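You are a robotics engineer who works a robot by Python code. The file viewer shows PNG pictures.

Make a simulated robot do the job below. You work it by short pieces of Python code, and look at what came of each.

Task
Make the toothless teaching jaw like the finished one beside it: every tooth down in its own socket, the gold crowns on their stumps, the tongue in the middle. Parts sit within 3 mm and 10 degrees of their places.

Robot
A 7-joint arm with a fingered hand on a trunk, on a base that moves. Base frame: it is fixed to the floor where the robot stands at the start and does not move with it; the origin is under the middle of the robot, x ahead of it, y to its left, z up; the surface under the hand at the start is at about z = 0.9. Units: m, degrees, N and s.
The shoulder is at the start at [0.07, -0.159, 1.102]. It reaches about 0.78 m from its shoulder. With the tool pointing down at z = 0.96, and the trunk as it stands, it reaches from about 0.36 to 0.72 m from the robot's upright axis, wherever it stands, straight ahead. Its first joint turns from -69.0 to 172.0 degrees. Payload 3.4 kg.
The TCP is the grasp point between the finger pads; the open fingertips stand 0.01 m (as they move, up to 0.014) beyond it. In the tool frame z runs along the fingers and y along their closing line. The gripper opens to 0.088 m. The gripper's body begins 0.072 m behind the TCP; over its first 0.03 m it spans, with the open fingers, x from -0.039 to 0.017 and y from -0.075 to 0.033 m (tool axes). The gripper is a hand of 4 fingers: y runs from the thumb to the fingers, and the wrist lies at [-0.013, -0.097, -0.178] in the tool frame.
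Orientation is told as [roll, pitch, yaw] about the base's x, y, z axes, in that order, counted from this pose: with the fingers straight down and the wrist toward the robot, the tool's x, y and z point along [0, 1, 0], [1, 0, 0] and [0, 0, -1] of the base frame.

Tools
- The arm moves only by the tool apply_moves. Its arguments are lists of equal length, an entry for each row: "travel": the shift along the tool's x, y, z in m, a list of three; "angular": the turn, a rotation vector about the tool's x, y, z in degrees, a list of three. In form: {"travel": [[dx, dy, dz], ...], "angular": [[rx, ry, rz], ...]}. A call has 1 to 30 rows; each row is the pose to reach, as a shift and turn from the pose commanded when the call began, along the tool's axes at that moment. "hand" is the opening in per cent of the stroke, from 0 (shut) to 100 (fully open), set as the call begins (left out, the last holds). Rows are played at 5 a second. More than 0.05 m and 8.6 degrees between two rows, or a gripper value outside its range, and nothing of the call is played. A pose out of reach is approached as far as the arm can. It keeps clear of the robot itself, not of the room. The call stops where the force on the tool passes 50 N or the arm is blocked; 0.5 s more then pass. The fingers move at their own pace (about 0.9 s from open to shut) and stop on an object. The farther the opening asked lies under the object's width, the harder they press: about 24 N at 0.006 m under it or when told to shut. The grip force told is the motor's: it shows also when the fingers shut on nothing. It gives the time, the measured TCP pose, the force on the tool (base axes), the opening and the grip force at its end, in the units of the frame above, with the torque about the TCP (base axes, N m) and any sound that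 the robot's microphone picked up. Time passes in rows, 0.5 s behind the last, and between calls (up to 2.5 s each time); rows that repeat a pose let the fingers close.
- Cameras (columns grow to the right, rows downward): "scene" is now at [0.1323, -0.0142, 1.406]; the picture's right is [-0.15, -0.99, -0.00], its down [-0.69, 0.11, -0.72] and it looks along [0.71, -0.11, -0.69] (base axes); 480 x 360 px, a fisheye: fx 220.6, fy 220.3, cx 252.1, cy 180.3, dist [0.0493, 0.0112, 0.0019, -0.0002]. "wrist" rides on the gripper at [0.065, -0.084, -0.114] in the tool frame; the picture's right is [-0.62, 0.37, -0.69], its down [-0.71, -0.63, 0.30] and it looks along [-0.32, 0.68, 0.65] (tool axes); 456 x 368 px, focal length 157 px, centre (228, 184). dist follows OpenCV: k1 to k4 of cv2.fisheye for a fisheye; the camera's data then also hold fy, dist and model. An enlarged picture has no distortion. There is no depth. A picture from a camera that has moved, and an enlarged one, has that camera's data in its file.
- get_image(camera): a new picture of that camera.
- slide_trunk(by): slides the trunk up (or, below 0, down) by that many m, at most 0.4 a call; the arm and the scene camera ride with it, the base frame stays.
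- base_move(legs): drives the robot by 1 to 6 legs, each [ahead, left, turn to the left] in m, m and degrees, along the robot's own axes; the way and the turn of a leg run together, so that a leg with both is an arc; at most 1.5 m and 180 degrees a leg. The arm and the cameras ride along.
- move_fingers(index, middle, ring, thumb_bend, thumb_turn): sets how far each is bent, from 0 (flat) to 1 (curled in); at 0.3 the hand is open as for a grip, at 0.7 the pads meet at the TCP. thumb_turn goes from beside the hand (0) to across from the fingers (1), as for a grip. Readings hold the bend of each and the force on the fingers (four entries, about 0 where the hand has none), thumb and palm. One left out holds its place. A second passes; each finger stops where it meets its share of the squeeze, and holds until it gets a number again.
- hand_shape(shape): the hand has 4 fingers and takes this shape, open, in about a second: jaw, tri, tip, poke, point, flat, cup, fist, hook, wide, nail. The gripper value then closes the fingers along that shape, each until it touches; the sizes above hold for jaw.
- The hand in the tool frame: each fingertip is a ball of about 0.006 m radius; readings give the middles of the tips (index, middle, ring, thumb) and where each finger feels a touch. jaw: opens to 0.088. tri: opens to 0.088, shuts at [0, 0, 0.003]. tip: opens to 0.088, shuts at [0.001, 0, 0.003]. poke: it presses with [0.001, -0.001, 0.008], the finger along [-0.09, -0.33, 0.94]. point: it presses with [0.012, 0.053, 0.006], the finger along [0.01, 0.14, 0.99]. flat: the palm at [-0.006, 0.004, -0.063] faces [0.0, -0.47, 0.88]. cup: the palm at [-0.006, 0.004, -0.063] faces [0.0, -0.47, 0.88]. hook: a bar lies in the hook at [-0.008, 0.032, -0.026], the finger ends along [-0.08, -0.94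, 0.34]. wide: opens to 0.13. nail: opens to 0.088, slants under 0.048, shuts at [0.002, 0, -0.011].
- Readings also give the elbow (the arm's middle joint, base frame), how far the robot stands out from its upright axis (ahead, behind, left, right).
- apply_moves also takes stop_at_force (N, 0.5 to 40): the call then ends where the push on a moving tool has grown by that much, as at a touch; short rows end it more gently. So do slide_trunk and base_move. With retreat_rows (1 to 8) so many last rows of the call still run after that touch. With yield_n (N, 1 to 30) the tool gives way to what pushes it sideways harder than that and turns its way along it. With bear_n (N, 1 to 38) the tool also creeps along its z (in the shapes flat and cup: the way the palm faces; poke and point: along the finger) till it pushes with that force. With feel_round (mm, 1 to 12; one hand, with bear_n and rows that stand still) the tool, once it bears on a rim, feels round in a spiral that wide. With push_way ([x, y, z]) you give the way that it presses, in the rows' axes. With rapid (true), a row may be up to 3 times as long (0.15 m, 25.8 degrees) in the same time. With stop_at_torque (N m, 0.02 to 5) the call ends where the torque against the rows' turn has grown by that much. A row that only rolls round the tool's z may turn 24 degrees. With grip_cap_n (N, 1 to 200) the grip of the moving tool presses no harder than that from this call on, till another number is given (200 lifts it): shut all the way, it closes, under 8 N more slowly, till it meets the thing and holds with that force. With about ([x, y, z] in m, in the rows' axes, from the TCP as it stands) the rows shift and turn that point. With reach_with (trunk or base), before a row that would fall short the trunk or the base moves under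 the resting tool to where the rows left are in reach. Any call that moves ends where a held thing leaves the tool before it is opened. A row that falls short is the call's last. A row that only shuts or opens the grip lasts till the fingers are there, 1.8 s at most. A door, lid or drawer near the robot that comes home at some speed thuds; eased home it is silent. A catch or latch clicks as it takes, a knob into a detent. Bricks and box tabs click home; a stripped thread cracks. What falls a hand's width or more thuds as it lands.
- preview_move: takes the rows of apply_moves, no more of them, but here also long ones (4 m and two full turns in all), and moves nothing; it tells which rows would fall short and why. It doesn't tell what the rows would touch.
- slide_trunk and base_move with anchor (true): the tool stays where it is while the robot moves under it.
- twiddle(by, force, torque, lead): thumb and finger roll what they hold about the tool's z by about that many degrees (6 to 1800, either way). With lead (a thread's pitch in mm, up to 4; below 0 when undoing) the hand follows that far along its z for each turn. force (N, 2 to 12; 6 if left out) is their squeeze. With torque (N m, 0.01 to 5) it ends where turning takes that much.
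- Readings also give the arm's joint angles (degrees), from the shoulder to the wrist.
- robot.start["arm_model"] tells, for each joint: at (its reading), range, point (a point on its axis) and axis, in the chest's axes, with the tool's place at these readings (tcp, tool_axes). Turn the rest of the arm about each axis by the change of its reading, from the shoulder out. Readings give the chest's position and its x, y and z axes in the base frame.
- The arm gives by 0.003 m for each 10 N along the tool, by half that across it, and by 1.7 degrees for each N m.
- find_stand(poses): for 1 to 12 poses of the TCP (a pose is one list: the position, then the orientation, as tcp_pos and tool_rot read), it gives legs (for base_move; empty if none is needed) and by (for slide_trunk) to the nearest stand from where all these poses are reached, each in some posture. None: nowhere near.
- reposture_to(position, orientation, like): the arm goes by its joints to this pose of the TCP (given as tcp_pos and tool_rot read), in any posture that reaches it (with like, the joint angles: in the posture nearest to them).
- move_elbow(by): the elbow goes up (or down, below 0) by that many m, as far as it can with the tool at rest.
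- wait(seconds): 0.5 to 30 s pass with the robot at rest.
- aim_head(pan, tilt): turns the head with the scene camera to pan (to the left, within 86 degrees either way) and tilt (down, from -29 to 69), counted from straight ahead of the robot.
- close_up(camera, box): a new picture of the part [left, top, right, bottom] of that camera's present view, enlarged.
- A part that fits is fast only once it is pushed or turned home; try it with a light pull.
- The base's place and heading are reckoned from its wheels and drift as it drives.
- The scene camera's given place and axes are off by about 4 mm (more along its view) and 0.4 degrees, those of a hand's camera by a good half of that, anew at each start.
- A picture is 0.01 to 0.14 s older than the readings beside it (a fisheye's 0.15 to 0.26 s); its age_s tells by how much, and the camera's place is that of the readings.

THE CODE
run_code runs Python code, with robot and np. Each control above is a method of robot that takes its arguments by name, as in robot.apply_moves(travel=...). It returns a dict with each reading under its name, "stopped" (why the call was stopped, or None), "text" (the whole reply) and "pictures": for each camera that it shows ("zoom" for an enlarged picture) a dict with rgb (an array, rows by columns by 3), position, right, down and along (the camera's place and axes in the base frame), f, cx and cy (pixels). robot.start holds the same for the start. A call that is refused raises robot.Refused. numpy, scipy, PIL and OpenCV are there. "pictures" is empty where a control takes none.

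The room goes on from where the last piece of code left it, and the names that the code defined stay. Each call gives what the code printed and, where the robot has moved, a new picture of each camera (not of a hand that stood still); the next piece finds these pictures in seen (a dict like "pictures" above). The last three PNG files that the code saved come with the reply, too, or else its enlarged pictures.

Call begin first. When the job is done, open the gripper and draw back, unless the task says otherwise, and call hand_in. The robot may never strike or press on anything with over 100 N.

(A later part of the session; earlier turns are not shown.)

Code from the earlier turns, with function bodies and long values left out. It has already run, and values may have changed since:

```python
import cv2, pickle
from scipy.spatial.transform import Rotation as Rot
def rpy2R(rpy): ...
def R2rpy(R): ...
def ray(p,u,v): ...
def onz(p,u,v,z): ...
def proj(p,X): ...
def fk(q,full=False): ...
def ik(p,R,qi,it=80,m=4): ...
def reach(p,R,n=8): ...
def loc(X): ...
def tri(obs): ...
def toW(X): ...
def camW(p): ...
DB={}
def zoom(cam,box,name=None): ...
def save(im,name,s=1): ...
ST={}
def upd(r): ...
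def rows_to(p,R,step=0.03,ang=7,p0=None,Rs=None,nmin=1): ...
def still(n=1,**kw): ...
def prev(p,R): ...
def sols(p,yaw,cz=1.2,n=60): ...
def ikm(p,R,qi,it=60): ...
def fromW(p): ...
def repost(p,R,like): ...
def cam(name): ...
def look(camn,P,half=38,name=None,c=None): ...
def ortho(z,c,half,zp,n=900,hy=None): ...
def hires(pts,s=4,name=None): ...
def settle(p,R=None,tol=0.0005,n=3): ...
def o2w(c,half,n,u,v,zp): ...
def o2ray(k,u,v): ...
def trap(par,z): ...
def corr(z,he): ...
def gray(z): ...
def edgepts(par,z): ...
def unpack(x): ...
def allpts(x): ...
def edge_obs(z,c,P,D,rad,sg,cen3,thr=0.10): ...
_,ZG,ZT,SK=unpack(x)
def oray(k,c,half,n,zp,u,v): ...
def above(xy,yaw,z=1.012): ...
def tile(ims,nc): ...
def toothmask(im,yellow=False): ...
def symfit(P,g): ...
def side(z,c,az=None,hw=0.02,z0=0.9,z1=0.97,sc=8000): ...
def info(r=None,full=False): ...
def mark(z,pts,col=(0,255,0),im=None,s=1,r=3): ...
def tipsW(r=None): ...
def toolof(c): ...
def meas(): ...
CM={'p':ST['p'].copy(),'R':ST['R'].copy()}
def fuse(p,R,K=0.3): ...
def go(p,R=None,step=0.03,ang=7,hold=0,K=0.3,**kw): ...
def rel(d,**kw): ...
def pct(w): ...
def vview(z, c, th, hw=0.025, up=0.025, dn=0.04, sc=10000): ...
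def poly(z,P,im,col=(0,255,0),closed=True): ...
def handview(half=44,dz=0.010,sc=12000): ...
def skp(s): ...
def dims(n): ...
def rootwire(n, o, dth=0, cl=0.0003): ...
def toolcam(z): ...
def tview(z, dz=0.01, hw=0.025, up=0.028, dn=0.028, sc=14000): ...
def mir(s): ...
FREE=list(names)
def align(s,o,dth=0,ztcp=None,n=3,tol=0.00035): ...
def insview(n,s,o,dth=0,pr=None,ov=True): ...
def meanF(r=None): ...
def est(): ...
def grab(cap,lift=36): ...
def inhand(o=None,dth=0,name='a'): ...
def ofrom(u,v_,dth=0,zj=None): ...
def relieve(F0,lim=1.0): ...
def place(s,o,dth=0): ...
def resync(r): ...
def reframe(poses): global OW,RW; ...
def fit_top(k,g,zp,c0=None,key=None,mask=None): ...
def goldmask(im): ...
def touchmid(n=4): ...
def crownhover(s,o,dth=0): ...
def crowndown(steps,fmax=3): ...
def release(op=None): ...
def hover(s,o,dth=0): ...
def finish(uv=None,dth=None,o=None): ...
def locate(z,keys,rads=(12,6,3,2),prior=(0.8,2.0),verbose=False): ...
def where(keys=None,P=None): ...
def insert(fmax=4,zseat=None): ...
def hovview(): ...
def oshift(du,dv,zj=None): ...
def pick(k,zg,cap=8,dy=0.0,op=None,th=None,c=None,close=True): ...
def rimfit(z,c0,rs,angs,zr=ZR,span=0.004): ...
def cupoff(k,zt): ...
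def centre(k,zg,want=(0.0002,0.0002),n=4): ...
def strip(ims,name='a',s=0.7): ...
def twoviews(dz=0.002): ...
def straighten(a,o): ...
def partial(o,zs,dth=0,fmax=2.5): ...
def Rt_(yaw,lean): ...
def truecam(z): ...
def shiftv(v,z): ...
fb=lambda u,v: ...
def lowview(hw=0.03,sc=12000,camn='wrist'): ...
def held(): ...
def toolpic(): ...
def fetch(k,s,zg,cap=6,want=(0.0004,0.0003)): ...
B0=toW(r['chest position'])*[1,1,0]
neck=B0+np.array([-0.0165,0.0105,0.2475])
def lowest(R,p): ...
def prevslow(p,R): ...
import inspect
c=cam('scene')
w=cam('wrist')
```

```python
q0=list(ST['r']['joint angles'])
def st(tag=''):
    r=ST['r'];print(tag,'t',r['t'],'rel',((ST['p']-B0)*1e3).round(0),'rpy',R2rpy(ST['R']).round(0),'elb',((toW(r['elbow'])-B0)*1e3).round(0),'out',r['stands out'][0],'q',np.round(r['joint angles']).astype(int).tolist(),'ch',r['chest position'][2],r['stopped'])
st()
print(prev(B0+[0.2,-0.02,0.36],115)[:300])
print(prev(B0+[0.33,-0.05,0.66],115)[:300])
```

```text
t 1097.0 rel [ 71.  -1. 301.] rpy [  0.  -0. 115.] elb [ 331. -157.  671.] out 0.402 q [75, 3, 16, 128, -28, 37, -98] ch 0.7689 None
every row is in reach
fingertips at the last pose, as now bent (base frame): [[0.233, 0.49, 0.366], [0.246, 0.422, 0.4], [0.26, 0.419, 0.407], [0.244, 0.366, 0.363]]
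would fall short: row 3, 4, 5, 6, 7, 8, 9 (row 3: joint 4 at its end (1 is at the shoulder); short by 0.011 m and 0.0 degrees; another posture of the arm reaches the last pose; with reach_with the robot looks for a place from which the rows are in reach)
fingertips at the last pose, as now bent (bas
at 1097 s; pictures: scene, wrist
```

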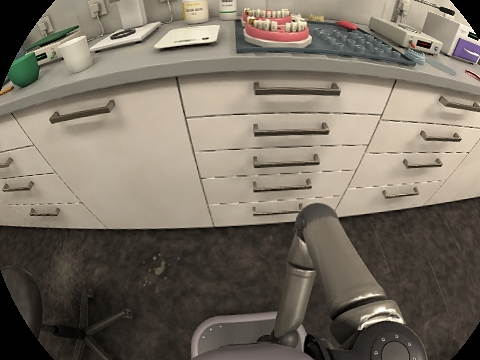

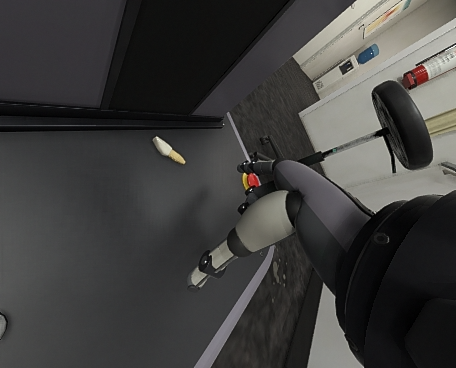

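```python
def wrows(wps,step=0.048,ang=8,p0=None,R0_=None):
    p0=CM['p'] if p0 is None else p0;Rs=CM['R'] if R0_ is None else R0_;T=[];A=[];pa,Ra=p0,Rs
    for p,R in wps:
        if np.ndim(R)==0: R=rpy2R([0,0,R])
        p=np.array(p,float);rv=Rot.from_matrix(Ra.T@R).as_rotvec(degrees=True)
        n=max(1,int(np.ceil(max(np.linalg.norm(p-pa)/step,np.linalg.norm(rv)/ang))))
        for i in range(1,n+1):
            pi=pa+(p-pa)*i/n;Ri=Ra@Rot.from_rotvec(rv*i/n,degrees=True).as_matrix()
            T.append((Rs.T@(pi-p0)).tolist());A.append(Rot.from_matrix(Rs.T@Ri).as_rotvec(degrees=True).tolist())
        pa,Ra=p,R
    return T,A,pa,Ra
def wprev(wps,**k):
    T,A,_,_=wrows(wps,**k);return len(T),robot.preview_move(travel=T,angular=A)['text'].split('\n')[0][:230]
def wgo(wps,step=0.048,ang=8,hold=0,**kw):
    T,A,p,R=wrows(wps,step,ang);T+=[T[-1]]*hold;A+=[A[-1]]*hold
    upd(robot.apply_moves(travel=T,angular=A,**kw));fuse(p,R,0);return ST['r']
for mid in ([0.30,0.0,0.42],[0.30,0.08,0.42],[0.35,0.1,0.45]):
  for e in ([0.38,0.0,0.61],[0.38,0.1,0.61],[0.38,0.18,0.61]):
    print(mid,e,wprev([(B0+[0.2,0.02,0.33],112),(B0+mid,112),(B0+e,112),(B0+[0.6,-0.2,0.62],112)]))
```

```text
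[0.3, 0.0, 0.42] [0.38, 0.0, 0.61] (18, 'would fall short: row 18 (row 18: the arm is stretched; short by 0.02 m and 0.0 degrees; no clear posture reaches the last pose from here; it does with the base 0.1 m ahead and 0.0 to the left; it does with the tool turned by [-2.')
[0.3, 0.0, 0.42] [0.38, 0.1, 0.61] (19, 'would fall short: row 19 (row 19: the arm is stretched; short by 0.021 m and 0.0 degrees; no clear posture reaches the last pose from here; it does with the base 0.1 m ahead and 0.0 to the left; it does with the tool turned by [-2')
[0.3, 0.0, 0.42] [0.38, 0.18, 0.61] (22, 'would fall short: row 22 (row 22: the arm is stretched; short by 0.025 m and 0.0 degrees; no clear posture reaches the last pose from here; it does with the base 0.1 m ahead and 0.0 to the left; it does with the tool turned by [-2')
[0.3, 0.08, 0.42] [0.38, 0.0, 0.61] (19, 'would fall short: row 19 (row 19: the arm is stretched; short by 0.019 m and 0.0 degrees; no clear posture reaches the last pose from here; it does with the base 0.1 m ahead and 0.0 to the left; it does with the tool turned by [-2')
[0.3, 0.08, 0.42] [0.38, 0.1, 0.61] (20, 'would fall short: row 20 (row 20: the arm is stretched; short by 0.022 m and 0.0 degrees; no clear posture reaches the last pose from here; it does with the base 0.1 m ahead and 0.0 to the left; it does with the tool turned by [-2')
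[0.3, 0.08, 0.42] [0.38, 0.18, 0.61] (22, 'would fall short: row 22 (row 22: the arm is stretched; short by 0.025 m and 0.0 degrees; no clear posture reaches the last pose from here; it does with the base 0.1 m ahead and 0.0 to the left; it does with the tool turned by [-2')
[0.35, 0.1, 0.45] [0.38, 0.0, 0.61] (19, 'would fall short: row 19 (row 19: the arm is stretched; short by 0.019 m and 0.0 degrees; no clear posture reaches the last pose from here; it does with the base 0.1 m ahead and 0.0 to the left; it does with the tool turned by [-2')
[0.35, 0.1, 0.45] [0.38, 0.1, 0.61] (20, 'would fall short: row 20 (row 20: the arm is stretched; short by 0.023 m and 0.0 degrees; no clear posture reaches the last pose from here; it does with the base 0.1 m ahead and 0.0 to the left; it does with the tool turned by [-2')
[0.35, 0.1, 0.45] [0.38, 0.18, 0.61] (22, 'would fall short: row 22 (row 22: the arm is stretched; short by 0.025 m and 0.0 degrees; no clear posture reaches the last pose from here; it does with the base 0.1 m ahead and 0.0 to the left; it does with the tool turned by [-2')
at 1097 s; pictures: scene, wrist
```

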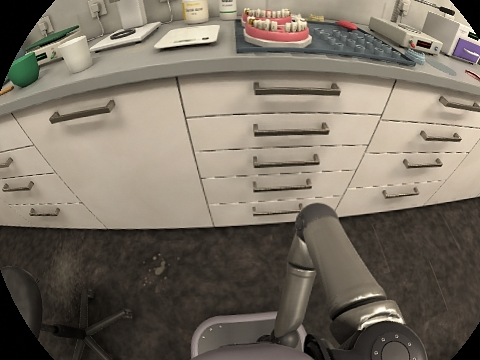

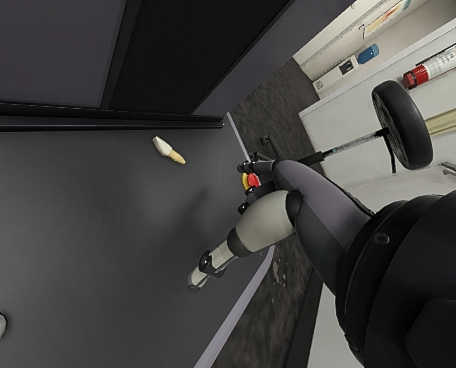

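```python
st('start')
wgo([(B0+[0.12,0.01,0.31],112)]);st()
upd(robot.slide_trunk(by=0.38));resync(ST['r']);st('trunk')
W1=[(B0+[0.2,0.02,0.71],112),(B0+[0.3,0.03,0.80],105)]
W2=[(B0+[0.37,0.0,1.0],90)]
W3=[(B0+[0.40,-0.12,1.01],75),(B0+[0.62,-0.235,1.0],50)]
print(wprev(W1+W2+W3))
for Wp in (W1,W2,W3):
    wgo(Wp,stop_at_force=None) if False else wgo(Wp);st()
```

```text
start t 1097.0 rel [ 71.  -1. 301.] rpy [  0.  -0. 115.] elb [ 331. -157.  671.] out 0.402 q [75, 3, 16, 128, -28, 37, -98] ch 0.7689 None
 t 1098.1 rel [121.  10. 310.] rpy [  0.   0. 112.] elb [ 343. -173.  706.] out 0.413 q [82, 6, 19, 127, -29, 30, -94] ch 0.7688 None
trunk t 1103.7 rel [121.   8. 689.] rpy [  0.   0. 112.] elb [ 341. -173. 1084.] out 0.413 q [82, 7, 20, 126, -28, 30, -95] ch 1.1489 None
(19, 'every row is in reach')
 t 1105.7 rel [298.  31. 803.] rpy [ -0.  -0. 105.] elb [ 332. -234. 1214.] out 0.401 q [109, 20, 32, 122, -26, -4, -82] ch 1.1489 None
 t 1107.4 rel [ 368.    3. 1003.] rpy [ 0. -0. 90.] elb [ 228. -286. 1342.] out 0.433 q [147, 31, 32, 124, -11, -28, -68] ch 1.1491 None
 t 1109.8 rel [ 623. -233. 1000.] rpy [-0. -0. 50.] elb [ 285. -302. 1255.] out 0.67 q [122, 34, 25, 60, -6, -50, -68] ch 1.1497 None
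at 1110 s; pictures: scene, wrist
```

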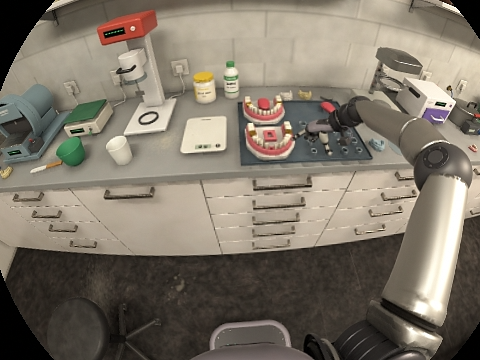

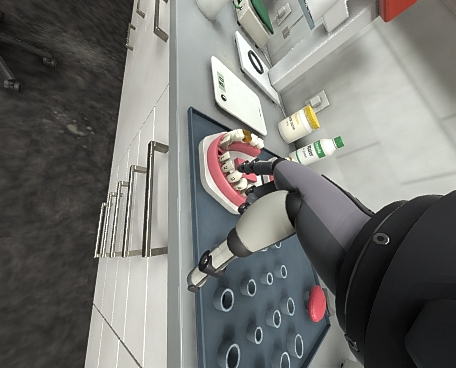

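```python
go(B0+[0.58,-0.235,1.04],45)
r=robot.base_move(legs=[[0.146,-0.076,0]]);resync(r);info()
print('chest',toW(r['chest position']), r['robot x, y, heading'])
go([0.50,-0.09,1.035],40,hold=2)
z=look('wrist',[0.52,-0.046,0.945],95);c=locate(z,FREE,rads=(20,12,6,3,2),prior=(5,8));print(c['fit'],c['x'].round(1))
im=z['rgb'].copy()
for k in FREE:
    P,_=edgepts(SK[k],ZT if k[0]=='T' else ZG)[:2]
    for u,v in proj(c,P): cv2.circle(im,(int(u),int(v)),1,(0,255,0),-1)
save(im,'a',2)
```

```text
p [ 483.2 -229.5 1039.6] rpy [-0.3 -0.3 45.2] F [0.1 0.6 0.1] w 0.1095 gf 0.1 stop None
chest [-0.0985  0.0073  1.1499] [0.1674, 0.4, -24.9]
(62, 0.25) [ 2.1 -0.6  3.   0.2 -1.2  0.1]
at 1115 s; pictures: scene, wrist, a.png
```

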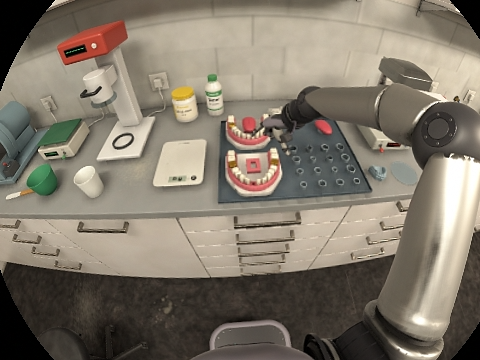

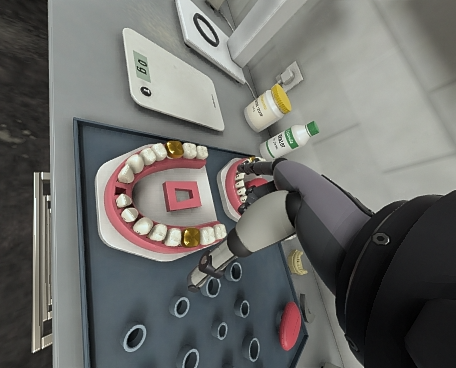

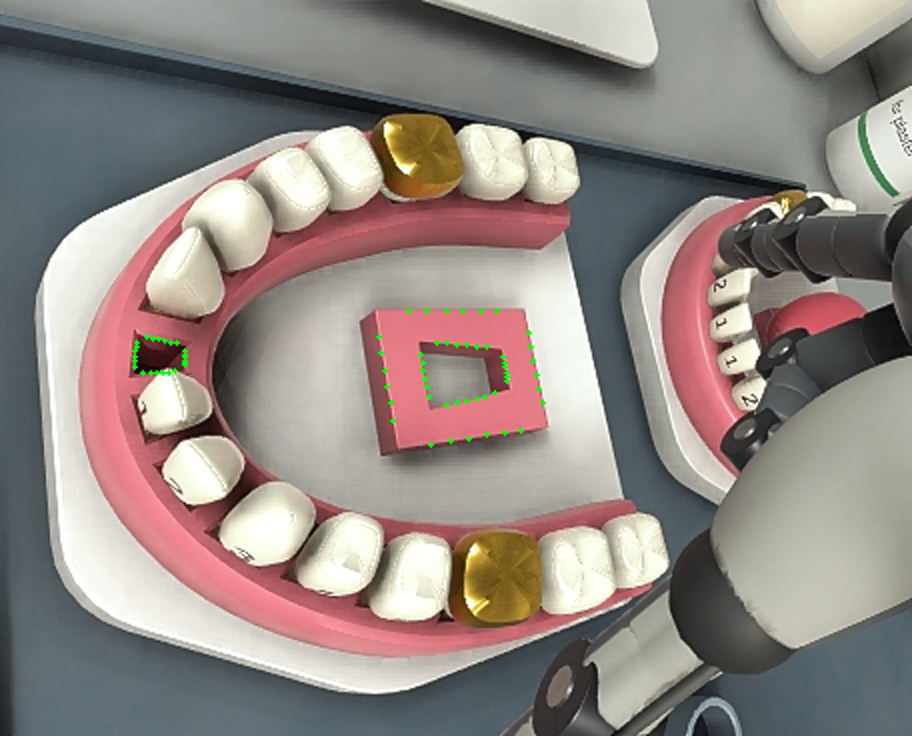

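```python
def baseW():
    b=ST['r']['robot x, y, heading'];p=toW([b[0],b[1],0]);p[2]=0;return p
print(toW([0.0643,0.5304,0]),B0)
nrel=neck-B0;B0=B0+baseW()-toW([0.0643,0.5304,0])*[1,1,0];print(B0);neck=B0+nrel
wgo([(B0+[0.40,-0.12,1.035],75),(B0+[0.37,0.0,1.0],90)]);st()
wgo([(B0+[0.3,0.03,0.80],105)]);st()
wgo([(B0+[0.2,0.02,0.71],112),(B0+[0.12,0.01,0.69],112)],hold=1);st()
```

```text
[-0.2498  0.0816  0.    ] [-0.2459  0.0811  0.    ]
[-0.0965  0.0078  0.    ]
 t 1117.7 rel [ 369.    2. 1000.] rpy [-0. -0. 90.] elb [ 233. -288. 1338.] out 0.437 q [144, 32, 34, 123, -14, -28, -66] ch 1.15 None
 t 1119.4 rel [302.  32. 799.] rpy [ -0.  -0. 105.] elb [ 327. -235. 1210.] out 0.405 q [108, 20, 33, 120, -27, -5, -80] ch 1.15 None
 t 1121.0 rel [123.  10. 689.] rpy [ -0.  -0. 112.] elb [ 342. -170. 1086.] out 0.414 q [83, 5, 20, 126, -29, 30, -92] ch 1.1466 None
at 1121 s; pictures: scene, wrist
```

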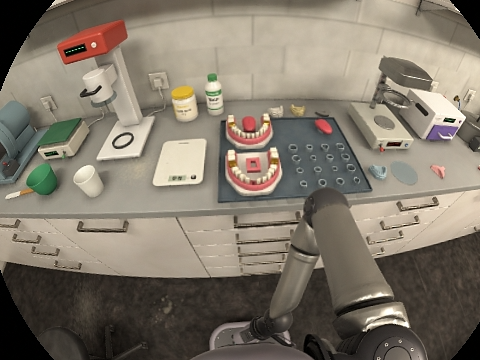

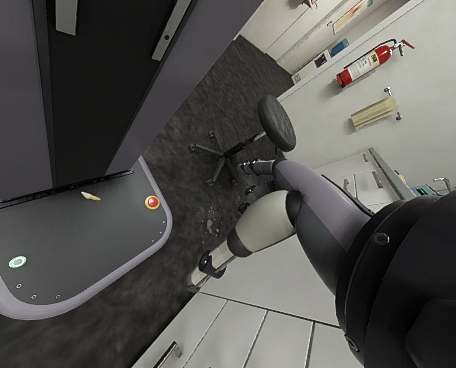

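```python
upd(robot.slide_trunk(by=-0.372));resync(ST['r']);st()
go(B0+[0.07,0,0.30],115,hold=3);st()
z1=look('wrist',neck,30,'deck1');im=z1['rgb'].copy()
for P,col in ((neck,(255,0,0)),(B0+[0.0016,0.0247,0.2475],(0,255,0))):
    u,v=proj(z1,P);cv2.circle(im,(int(u),int(v)),3,col,1)
save(im,'a',2)
save(ortho(z1,neck,0.025,0.2475,800),'b')
```

```text
t 1126.3 rel [122.  10. 317.] rpy [ -0.  -0. 112.] elb [ 342. -169.  716.] out 0.413 q [82, 5, 20, 125, -30, 29, -92] ch 0.78 None
 t 1127.7 rel [ 71.  -1. 302.] rpy [ -0.  -0. 115.] elb [ 330. -154.  677.] out 0.399 q [74, 1, 16, 125, -30, 37, -96] ch 0.7799 None
at 1128 s; pictures: scene, wrist, a.png, b.png
```

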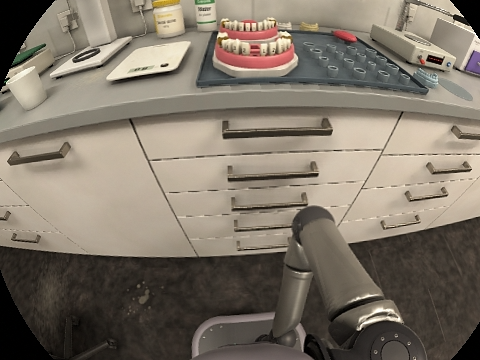

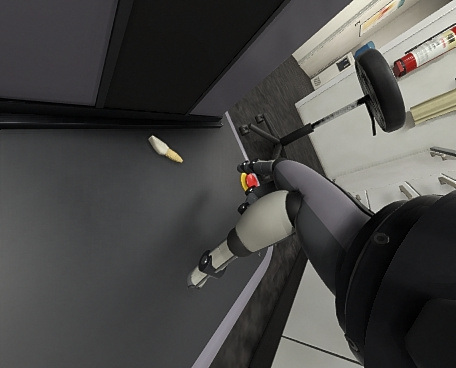

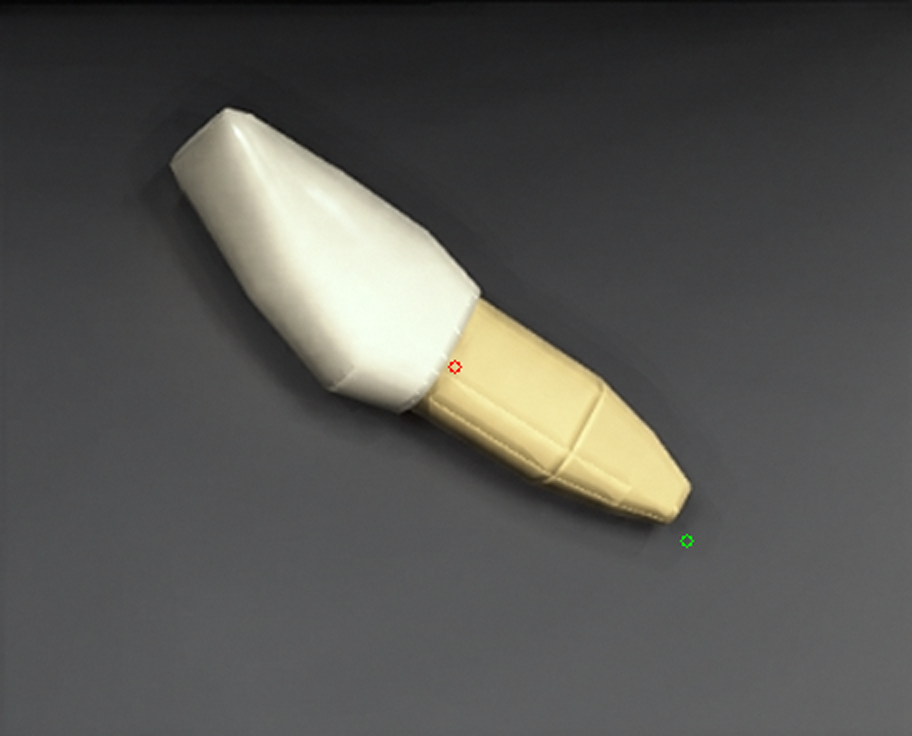

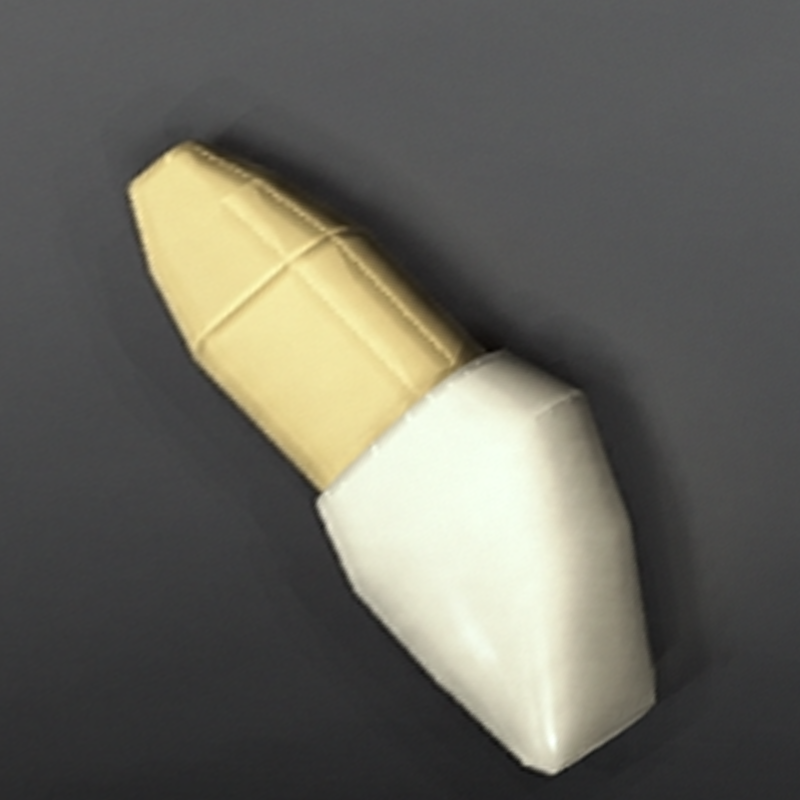

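```python
still(1,grip_cap_n=8)
ARC=[]
for b in (0.2,0.3,0.4,0.5,0.56,0.6,0.63,0.66):
    r=upd(robot.move_fingers(index=b,thumb_bend=b));ARC.append((b,r['fingertips'][0],r['fingertips'][3]));print(b,r['bend'],r['fingertips'][0],r['fingertips'][3],r['t'])
r=upd(robot.hand_shape(shape='tip'))
for w in (0.088,0.06,0.04,0.025,0.016,0.01):
    r=still(5,hand=pct(w));print(w,r['bend'],r['fingertips'][0],r['fingertips'][3],r['t'])
```

```text
0.2 [0.19, 0.93, 0.95, 0.1, 0.99] [0.0062, 0.0623, -0.0031] [-0.0057, -0.0571, -0.002] 1128.8
0.3 [0.3, 0.93, 0.95, 0.3, 0.99] [0.0051, 0.049, 0.0023] [-0.0053, -0.049, 0.0009] 1130.3
0.4 [0.34, 0.93, 0.95, 0.4, 1.0] [0.0048, 0.0426, 0.0035] [-0.003, -0.0383, 0.0018] 1131.5
0.5 [0.37, 0.93, 0.95, 0.48, 1.0] [0.0055, 0.0377, 0.005] [-0.0011, -0.0297, 0.0017] 1132.7
0.56 [0.43, 0.93, 0.95, 0.53, 1.0] [0.0055, 0.0333, 0.0063] [0.0002, -0.0226, 0.0015] 1134.2
0.6 [0.51, 0.93, 0.95, 0.59, 1.0] [0.0049, 0.0237, 0.0061] [0.0, -0.018, 0.0014] 1135.2
0.63 [0.61, 0.93, 0.95, 0.62, 1.0] [0.0047, 0.0157, 0.0037] [0.0011, -0.0146, 0.0026] 1136.1
0.66 [0.66, 0.93, 0.95, 0.65, 1.0] [0.0053, 0.0112, 0.003] [0.0014, -0.0108, 0.0023] 1137.0
0.088 [0.31, 0.93, 0.95, 0.35, 0.98] [0.0, 0.0483, 0.002] [-0.0011, -0.0498, 0.0009] 1139.3
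0.06 [0.43, 0.93, 0.95, 0.41, 1.0] [0.0004, 0.0364, 0.0027] [-0.0004, -0.0366, 0.0024] 1141.2
0.04 [0.51, 0.93, 0.95, 0.5, 1.0] [0.0003, 0.0257, 0.0027] [-0.0005, -0.0266, 0.0015] 1143.0
0.025 [0.59, 0.93, 0.95, 0.59, 1.0] [0.0001, 0.0179, 0.0035] [0.0003, -0.0189, 0.0018] 1145.0
0.016 [0.62, 0.93, 0.95, 0.62, 1.0] [-0.0004, 0.0136, 0.0031] [-0.0008, -0.0145, 0.0024] 1146.6
0.01 [0.64, 0.93, 0.95, 0.67, 1.0] [0.0009, 0.0104, 0.0027] [-0.0002, -0.0109, 0.0027] 1148.4
at 1148 s; pictures: scene, wrist
```

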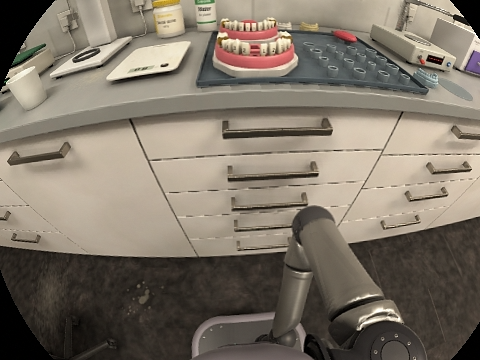

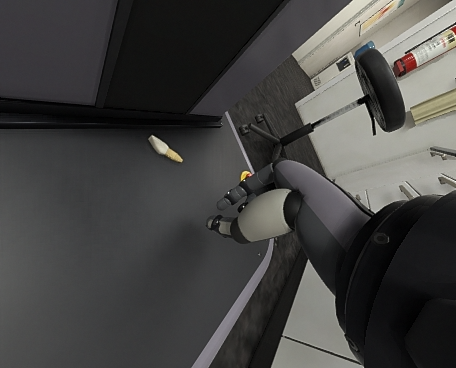

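```python
still(1,grip_cap_n=30)
for i in range(2): r=upd(robot.move_fingers(index=0.58,thumb_bend=0.58))
print(r['bend'],r['fingertips'])
still(1,grip_cap_n=3.0)
PP=neck+[0.0018,0.0017,0]
Rd=Rt_(113,-12);mid=np.array([0.003,0,0.0027])
def tcp_for(zb): return np.r_[PP[:2],zb]-Rd@mid
for zb in (0.275,0.265,0.258,0.255): print(zb,prevslow(tcp_for(zb),Rd))
go(tcp_for(0.275),Rd,step=0.015,ang=4,hold=3,stop_at_force=4);st();info(full=True)
z=look('wrist',PP+[0,0,0.01],45,'deck2');save(z['rgb'],'a',2)
```

```text
[0.57, 0.93, 0.95, 0.58, 1.0] [[0.0049, 0.0198, 0.0035], [-0.0067, -0.003, -0.0395], [-0.0209, -0.0057, -0.0461], [-0.0006, -0.0206, 0.0032]]
0.275 every row is in reach
0.265 every row is in reach
0.258 every row is in reach
0.255 would fall short: row 26, 27, 28, 29, 30 (row 26: the arm would meet the robot's body; short by 0.004 m and 0.0 degrees; no clear posture reaches the 
 t 1155.0 rel [-11.  13. 275.] rpy [ 12.   0. 113.] elb [ 298. -123.  625.] out 0.367 q [61, -4, 17, 118, -22, 34, -93] ch 0.778 None
p [-107.8   21.   274.7] rpy [ 12.    0.1 112.8] F [-0.4  0.7 -0.2] w 0.0264 gf 0.0 stop None
    ['mean force: [0.17, 0.04, -0.14]']
   q [61.3, -4.5, 16.7, 117.5, -22.5, 34.3, -92.7] tips [0.0049, 0.0198, 0.0035] [-0.0006, -0.0206, 0.0032] ff [0.0, 0.0, 0.0, 0.1, 0.0, 0.1] trunk 0.44
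at 1155 s; pictures: scene, wrist, a.png
```

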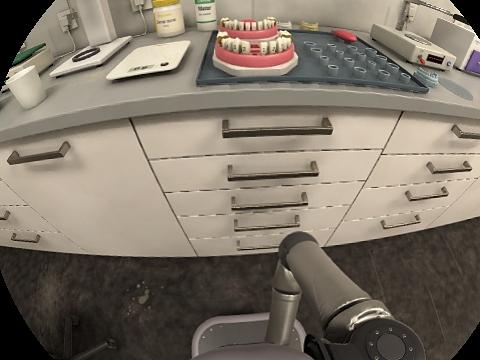

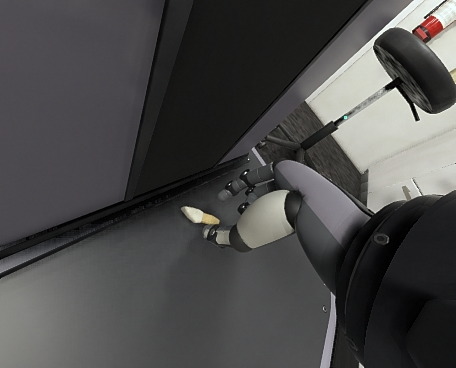

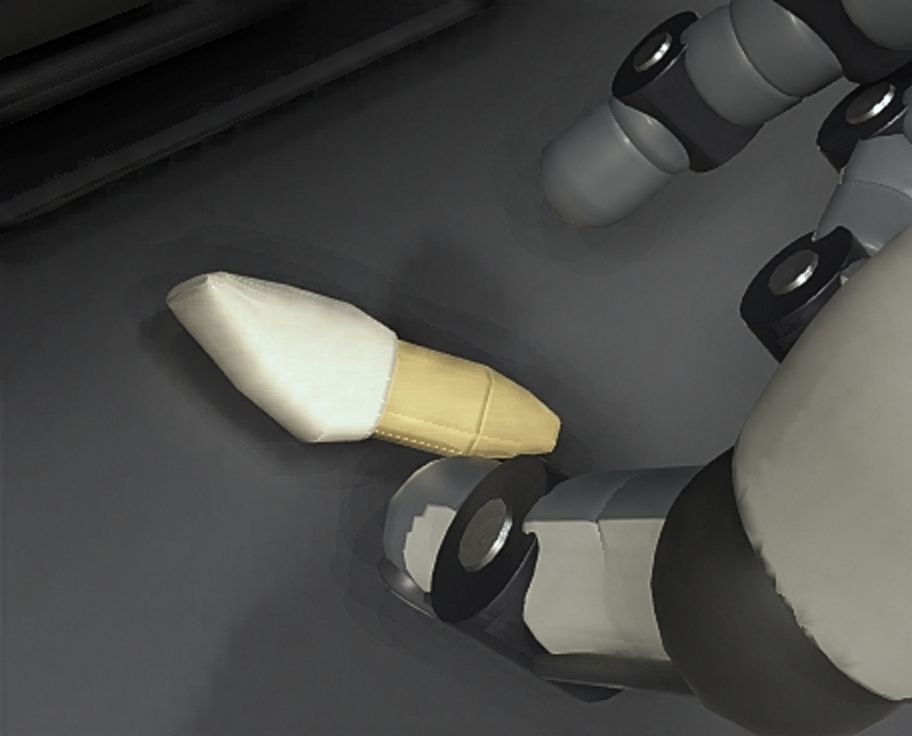

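```python
za,zb_=DB['deck1'],DB['deck2']
for nm,a,b in (('junc buc',(607,385),(493,372)),('junc ling',(570,452),(478,440)),('tip buc',(691,487),(561,422)),('incisal top',(233,110),(208,275)),('base buc',(481,294),(399,336)),('base ling',(445,362),(386,408))):
    X,e=tri([(truecam(za),a[0]/2,a[1]/2),(truecam(zb_),b[0]/2,b[1]/2)]);X2,e2=tri([(za,a[0]/2,a[1]/2),(zb_,b[0]/2,b[1]/2)]);print(nm,((X-B0)*1e3).round(1),e,((X2-B0)*1e3).round(1))
print((PP-B0)*1e3, (est()-B0)*1e3,(ST['p']-B0)*1e3)
im=zb_['rgb'].copy();pt,Rt=toolof(zb_)
for t in (ST['r']['fingertips'][0],ST['r']['fingertips'][3]):
    for c_,col in ((zb_,(0,255,0)),(truecam(zb_),(255,0,0))):
        P=pt+Rt@t;u,v=proj(c_,P);cv2.circle(im,(int(u),int(v)),int(0.006*c_['f']/np.linalg.norm(P-c_['position'])),col,1)
save(im,'a',2)
```

```text
junc buc [-12.4  21.4 247.1] [array([-2.8,  0.5]), array([ 2. , -0.9])] [-11.9  20.6 251. ]
junc ling [ -7.2  15.2 246.9] [array([-3.3,  0.6]), array([ 2.3, -1. ])] [ -6.8  14.5 250.8]
tip buc [ -3.2  27.4 244.3] [array([-2.3,  0.5]), array([ 1.6, -0.8])] [ -2.9  26.5 248.2]
incisal top [-36.4  -3.5 251.1] [array([-5.7,  0.2]), array([ 3.9, -1.3])] [-35.7  -4.1 255.1]
base buc [-21.3  13.2 247.6] [array([-2.5,  0.4]), array([ 1.7, -0.7])] [-20.8  12.4 251.6]
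base ling [-15.6   6.7 248.6] [array([-3. ,  0.4]), array([ 2.1, -0.9])] [-15.1   6.1 252.5]
[-14.7  12.2 247.5] [-11.382   12.3939 274.9808] [-11.2936  13.2266 274.7   ]
at 1155 s; pictures: a.png
```

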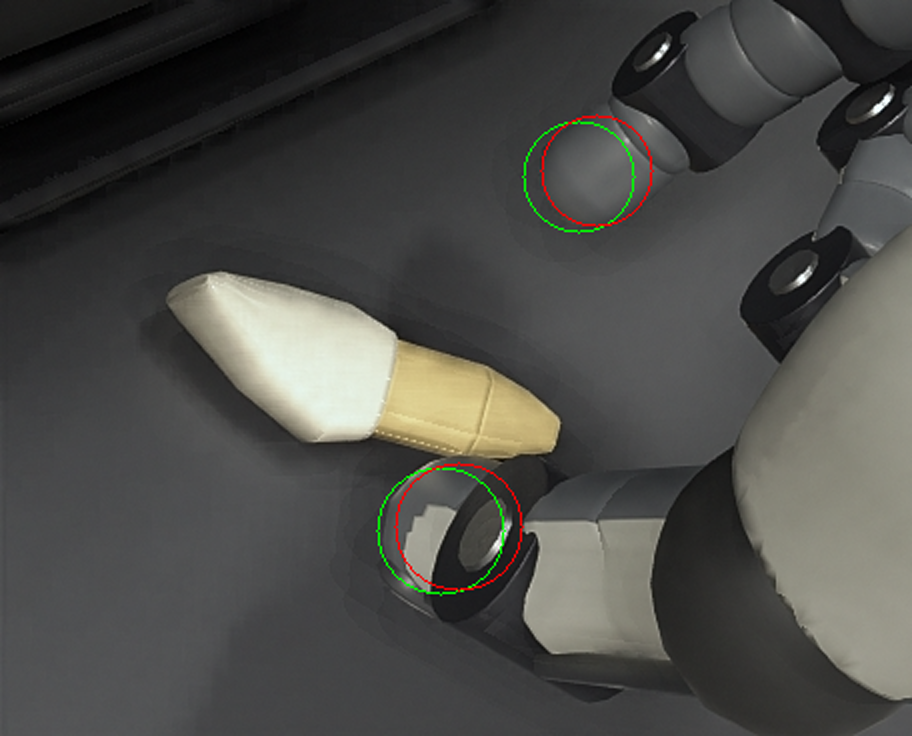

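```python
PP=B0+[-0.0152,0.0123,0.2475]
go(tcp_for(0.265),Rd,step=0.004,hold=3,stop_at_force=3)
go(tcp_for(0.258),Rd,step=0.003,hold=3,stop_at_force=3,K=0)
def balls():
    r=ST['r'];return [((ST['p']+ST['R']@r['fingertips'][i]-B0)*1e3).round(1).tolist() for i in (0,3)]
print(balls());info(full=True)
ims=[look('wrist',PP,30)['rgb']]
for i in range(6):
    try: r=upd(robot.slide_trunk(by=-0.0015,stop_at_force=1.5))
    except robot.Refused as e: print('refused',e);break
    print(balls(),ST['F'].round(1),r['finger forces'],r.get('touch'),r['stopped'],r['chest position'][2],r['t'])
    if r['stopped'] or r.get('touch') or max(r['finger forces'])>0.35: break
ims.append(look('wrist',PP,30)['rgb']);save(np.hstack(ims),'a',2)
```

```text
[[-23.9, 30.3, 257.8], [-3.3, -4.9, 257.0]]
p [-107.7   21.9  260.2] rpy [ 12.    0.1 112.8] F [-0.8 -0.4  0.5] w 0.0264 gf 0.0 stop None
    ['mean force: [0.21, -0.3, 0.05]']
   q [59.0, -4.4, 16.5, 113.7, -23.9, 32.6, -92.1] tips [0.0049, 0.0198, 0.0035] [-0.0006, -0.0206, 0.0032] ff [0.0, 0.0, 0.1, 0.0, 0.1, 0.0] trunk 0.44
[[-25.0, 29.1, 258.0], [-4.4, -6.0, 257.2]] [-0.5 -0.3  0.5] [0.0, 0.0, 0.0, 0.0, 0.0, 0.0] None None 0.778 1158.4
[[-25.2, 30.6, 254.8], [-4.5, -4.6, 254.0]] [-0.5 -0.7 -1. ] [0.0, 0.0, 0.0, 0.1, 0.1, 0.1] None None 0.778 1158.9
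[[-25.1, 30.7, 254.7], [-4.5, -4.4, 253.9]] [-0.5 -1.  -0.5] [0.1, 0.1, 0.1, 0.2, 0.1, 0.1] None None 0.778 1159.4
[[-25.1, 30.7, 254.7], [-4.5, -4.4, 253.9]] [-0.5 -0.4  0.2] [0.1, 0.1, 0.0, 0.0, 0.0, 0.0] None None 0.778 1159.9
[[-25.1, 30.7, 254.7], [-4.4, -4.4, 253.9]] [0.1 0.2 0.1] [0.0, 0.0, 0.1, 0.0, 0.0, 0.0] None None 0.778 1160.4
[[-25.1, 30.5, 254.4], [-4.4, -4.6, 253.6]] [-0.5 -0.3 -0.6] [0.0, 0.0, 0.0, 0.0, 0.0, 0.1] None None 0.778 1160.9
at 1161 s; pictures: scene, wrist, a.png
```

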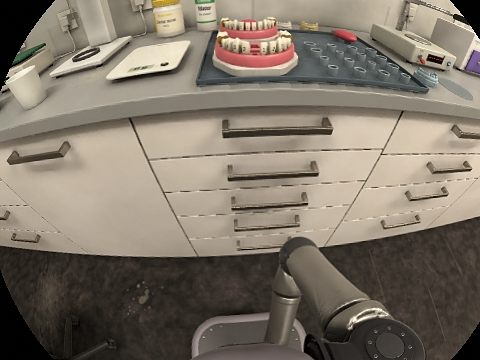

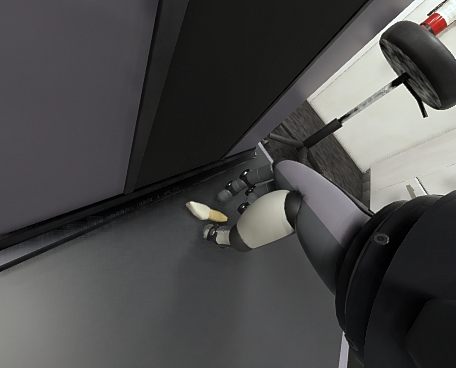

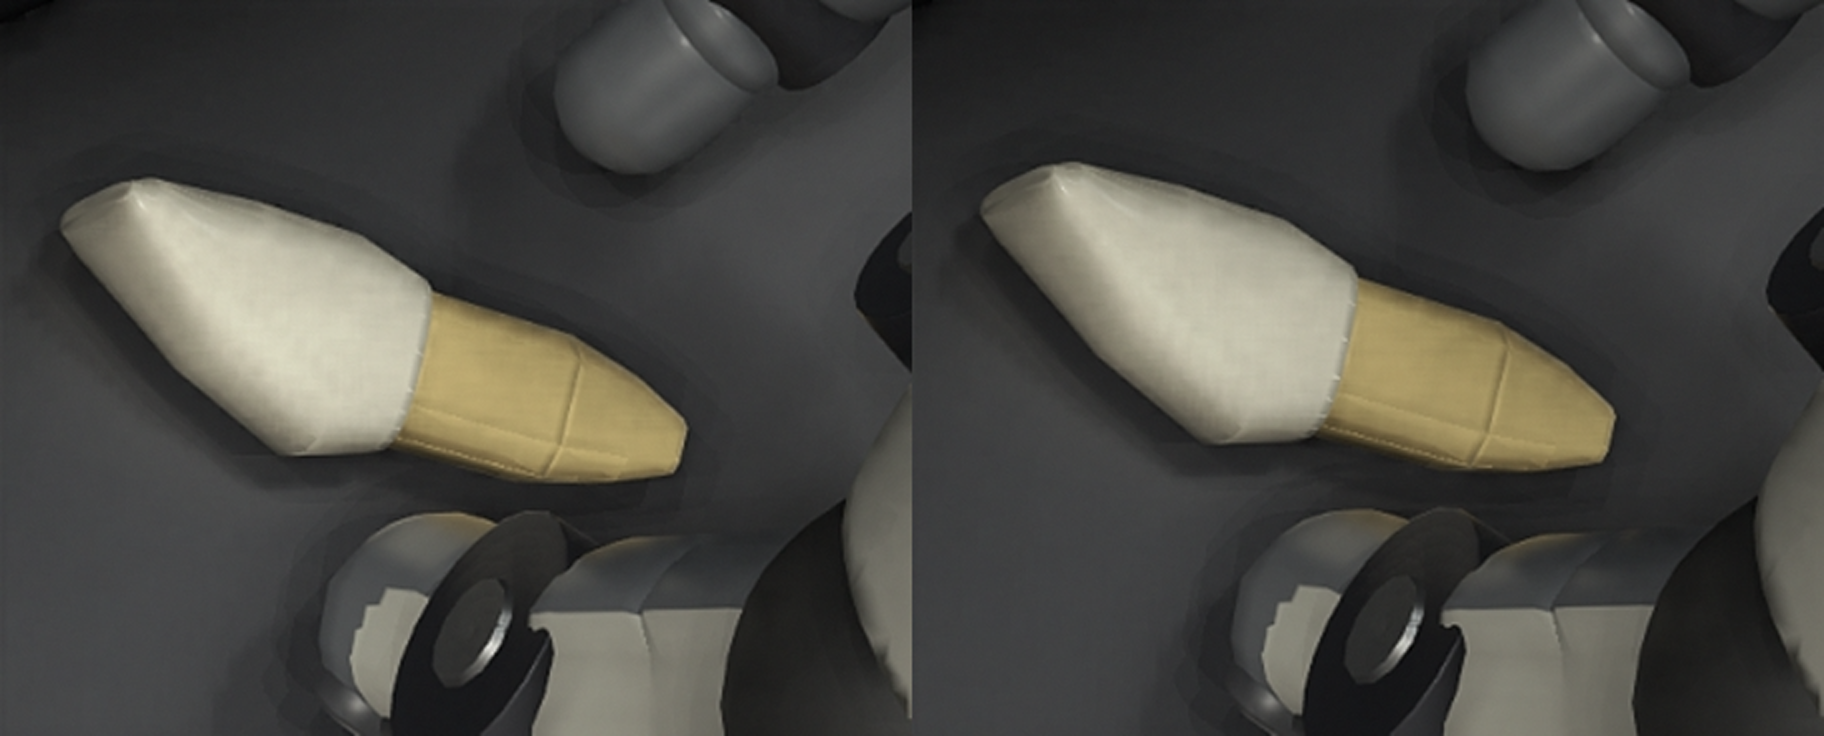

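```python
print(ST['r']['text'])
r=upd(robot.slide_trunk(by=-0.004,stop_at_force=1.5));print(r['text']);print(balls())
save(look('wrist',PP,30)['rgb'],'a',2)
```

```text
t: 1160.9
tcp_pos: [0.1659, 0.4161, 0.2568]
tool_rot: [12.0, 0.1, 87.3]
wrist_force: [-0.6, -0.1, -0.6]
moment: [-0.04, -0.01, 0.0]
grip_width: 0.0264
grip_force: 0.1
shape: fingers
bend: [0.57, 0.93, 0.95, 0.58, 1.0]
finger forces: [0.0, 0.0, 0.0, 0.0, 0.0, 0.1]
fingertips: [[0.0049, 0.0198, 0.0035], [-0.0067, -0.003, -0.0395], [-0.0209, -0.0057, -0.0461], [-0.0006, -0.0206, 0.0032]]
joint angles: [58.6, -4.3, 16.4, 113.0, -24.1, 32.3, -91.9]
elbow: [0.3787, 0.1576, 0.6094]
out of reach, approached as far as the arm can: row 1 (row 1: the arm would meet the robot's body; short by 0.002 m and 0.0 degrees)
trunk travel left (down, up): [-0.398, 0.442]
robot x, y, heading: [0.1675, 0.3999, -24.9]
stands out: [0.361, 0.238, 0.256, 0.262]
chest position: [0.1681, 0.4001, 0.778]
chest axes: [[0.9057, -0.4238, 0.0], [0.4238, 0.9057, 0.0006], [-0.0002, -0.0005, 1.0]]
head pan, tilt: [-5.1, 50.0]
t: 1161.4
tcp_pos: [0.1659, 0.4161, 0.2568]
tool_rot: [12.0, 0.1, 87.3]
wrist_force: [0.0, 0.1, -0.2]
moment: [0.02, -0.03, -0.02]
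grip_width: 0.0264
grip_force: 0.2
shape: fingers
bend: [0.57, 0.93, 0.95, 0.58, 1.0]
finger forces: [0.0, 0.0, 0.0, 0.0, 0.1, 0.1]
fingertips: [[0.0049, 0.0198, 0.0035], [-0.0067, -0.003, -0.0395], [-0.0209, -0.0057, -0.0461], [-0.0006, -0.0206, 0.0032]]
joint angles: [58.6, -4.3, 16.4, 113.0, -24.1, 32.3, -91.9]
elbow: [0.3787, 0.1576, 0.6094]
out of reach, approached as far as the arm can: row 1 (row 1: the arm would meet the robot's body; short by 0.004 m and 0.0 degrees)
trunk travel left (down, up): [-0.398, 0.442]
robot x, y, heading: [0.1675, 0.3999, -24.9]
stands out: [0.361, 0.238, 0.256, 0.262]
chest position: [0.1681, 0.4001, 0.778]
chest axes: [[0.9057, -0.4238, 0.0], [0.4238, 0.9057, 0.0006], [-0.0002, -0.0005, 1.0]]
head pan, tilt: [-5.1, 50.0]
[[-25.1, 30.5, 254.4], [-4.4, -4.6, 253.6]]
at 1161 s; pictures: scene, wrist, a.png
```

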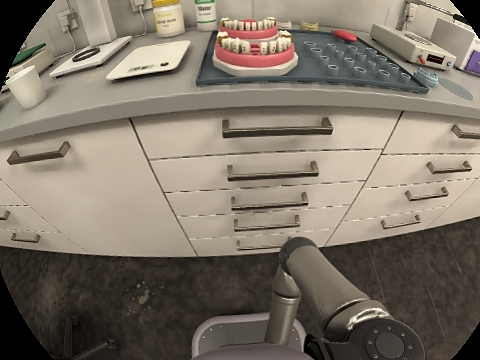

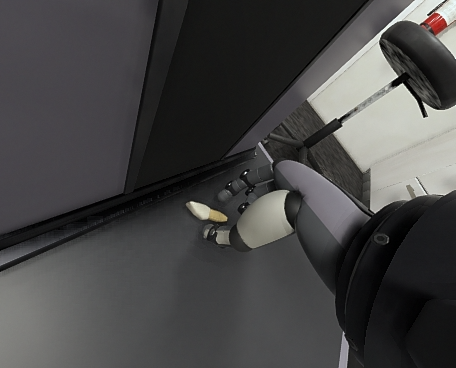

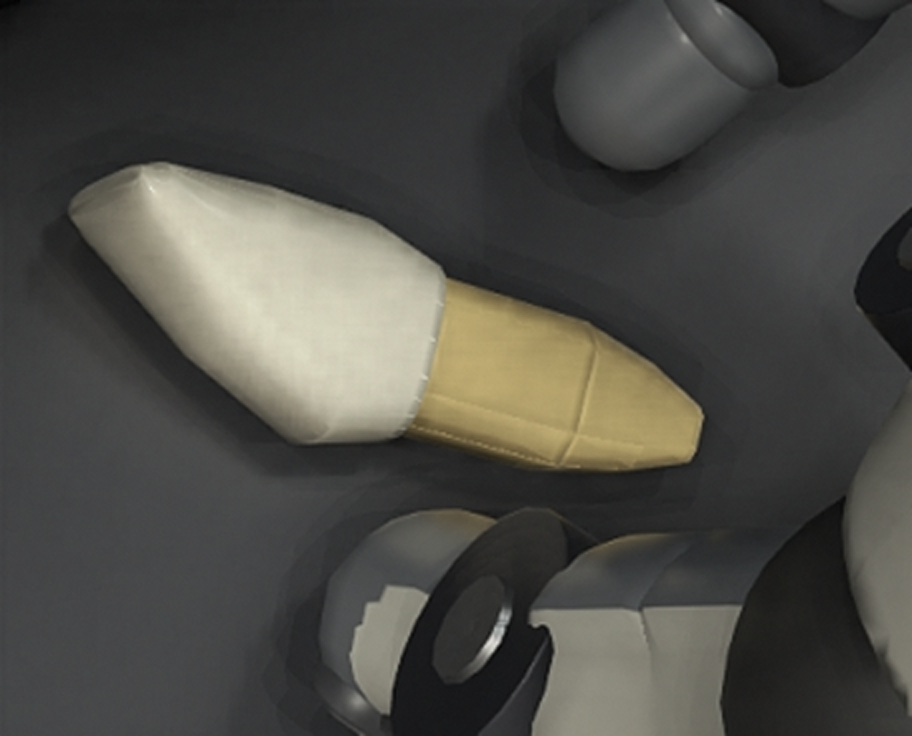

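```python
resync(ST['r'])
go(tcp_for(0.262),Rd,step=0.004,hold=1,grip_cap_n=30)
for i in range(2): r=upd(robot.move_fingers(index=0.15,thumb_bend=0.1))
print(r['bend'],r['fingertips'][0],r['fingertips'][3])
Rd2=Rd@Rot.from_euler('x',1.5,degrees=True).as_matrix()
print([(Rd2@r['fingertips'][i])[2].round(4) for i in (0,3)])
for R_ in (Rd,Rd2):
  for zb in (0.251,0.2495,0.248,0.2465): print(zb,prevslow(tcp_for(zb),R_))
```

```text
[0.16, 0.93, 0.95, 0.12, 1.0] [0.0059, 0.0647, -0.0053] [-0.0076, -0.0617, -0.0044]
[np.float64(0.0048), np.float64(0.0043)]
0.251 every row is in reach
0.2495 every row is in reach
0.248 every row is in reach
0.2465 would fall short: row 28 (row 28: the arm would meet the robot's body; short by 0.003 m and 0.0 degrees; no clear posture reaches the last pose from h
0.251 every row is in reach
0.2495 every row is in reach
0.248 every row is in reach
0.2465 every row is in reach
at 1165 s; pictures: scene, wrist
```

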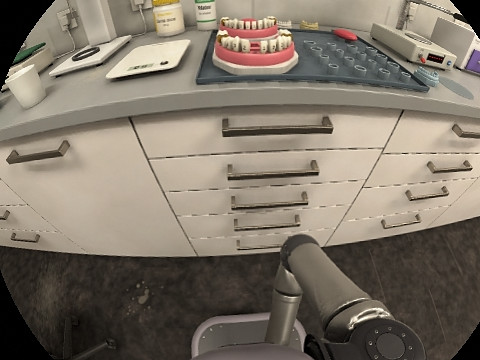

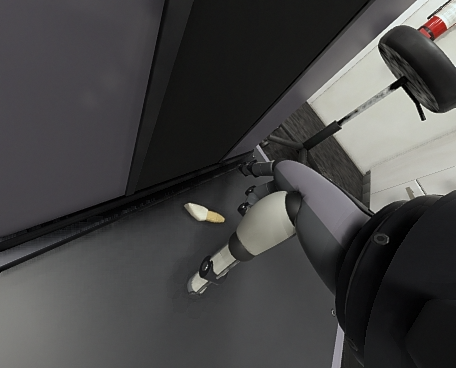

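```python
go(tcp_for(0.254),Rd,step=0.003,hold=2,stop_at_force=3,grip_cap_n=3.0,K=0)
go(tcp_for(0.2495),Rd,step=0.002,hold=4,stop_at_force=2,K=0);info(full=True);print(balls())
def bendto(b0,b1,db=0.04,tol=0.03):
    for b in np.arange(b0,b1+1e-6,db):
        for k in range(5):
            r=upd(robot.move_fingers(index=float(b),thumb_bend=float(b)))
            if r.get('touch') or (abs(r['bend'][0]-b)<tol and abs(r['bend'][3]-b)<tol): break
        print('%.2f'%b,k,r['bend'][0],r['bend'][3],balls(),r['finger forces'][0],r['finger forces'][4],r.get('touch'),ST['F'].round(1),r['t'])
        if r.get('touch'): return False
    return True
bendto(0.22,0.58,0.06)
save(look('wrist',PP,30)['rgb'],'a',2)
```

```text
p [-108.5   20.8  252. ] rpy [ 12.    0.1 113.2] F [-0.2 -0.9  0.1] w 0.1116 gf 0.2 stop None
    ['mean force: [0.06, -0.08, -0.28]']
   q [58.2, -3.2, 16.9, 112.6, -23.7, 31.3, -93.8] tips [0.0074, 0.0634, -0.0048] [-0.0076, -0.0617, -0.0044] ff [0.1, 0.0, 0.1, 0.0, 0.0, 0.0] trunk 0.442
[[-42.7, 68.8, 258.1], [20.0, -40.4, 254.8]]
0.22 4 0.25 0.26 [[-39.4, 61.4, 252.6], [16.7, -34.4, 251.9]] 0.1 0.0 None [-0.3  0.8  0.6] 1176.0
0.28 2 0.31 0.29 [[-35.5, 56.2, 251.3], [15.8, -30.1, 250.6]] 0.1 0.1 None [-0.1 -0.6  0. ] 1180.4
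0.34 0 0.31 0.33 [[-36.5, 56.0, 249.9], [12.2, -26.4, 249.3]] 0.0 0.1 [None, None, None, [-0.0086, -0.0478, 0.0071]] [1.6 0.2 0.7] 1182.0
at 1182 s; pictures: scene, wrist, a.png
```

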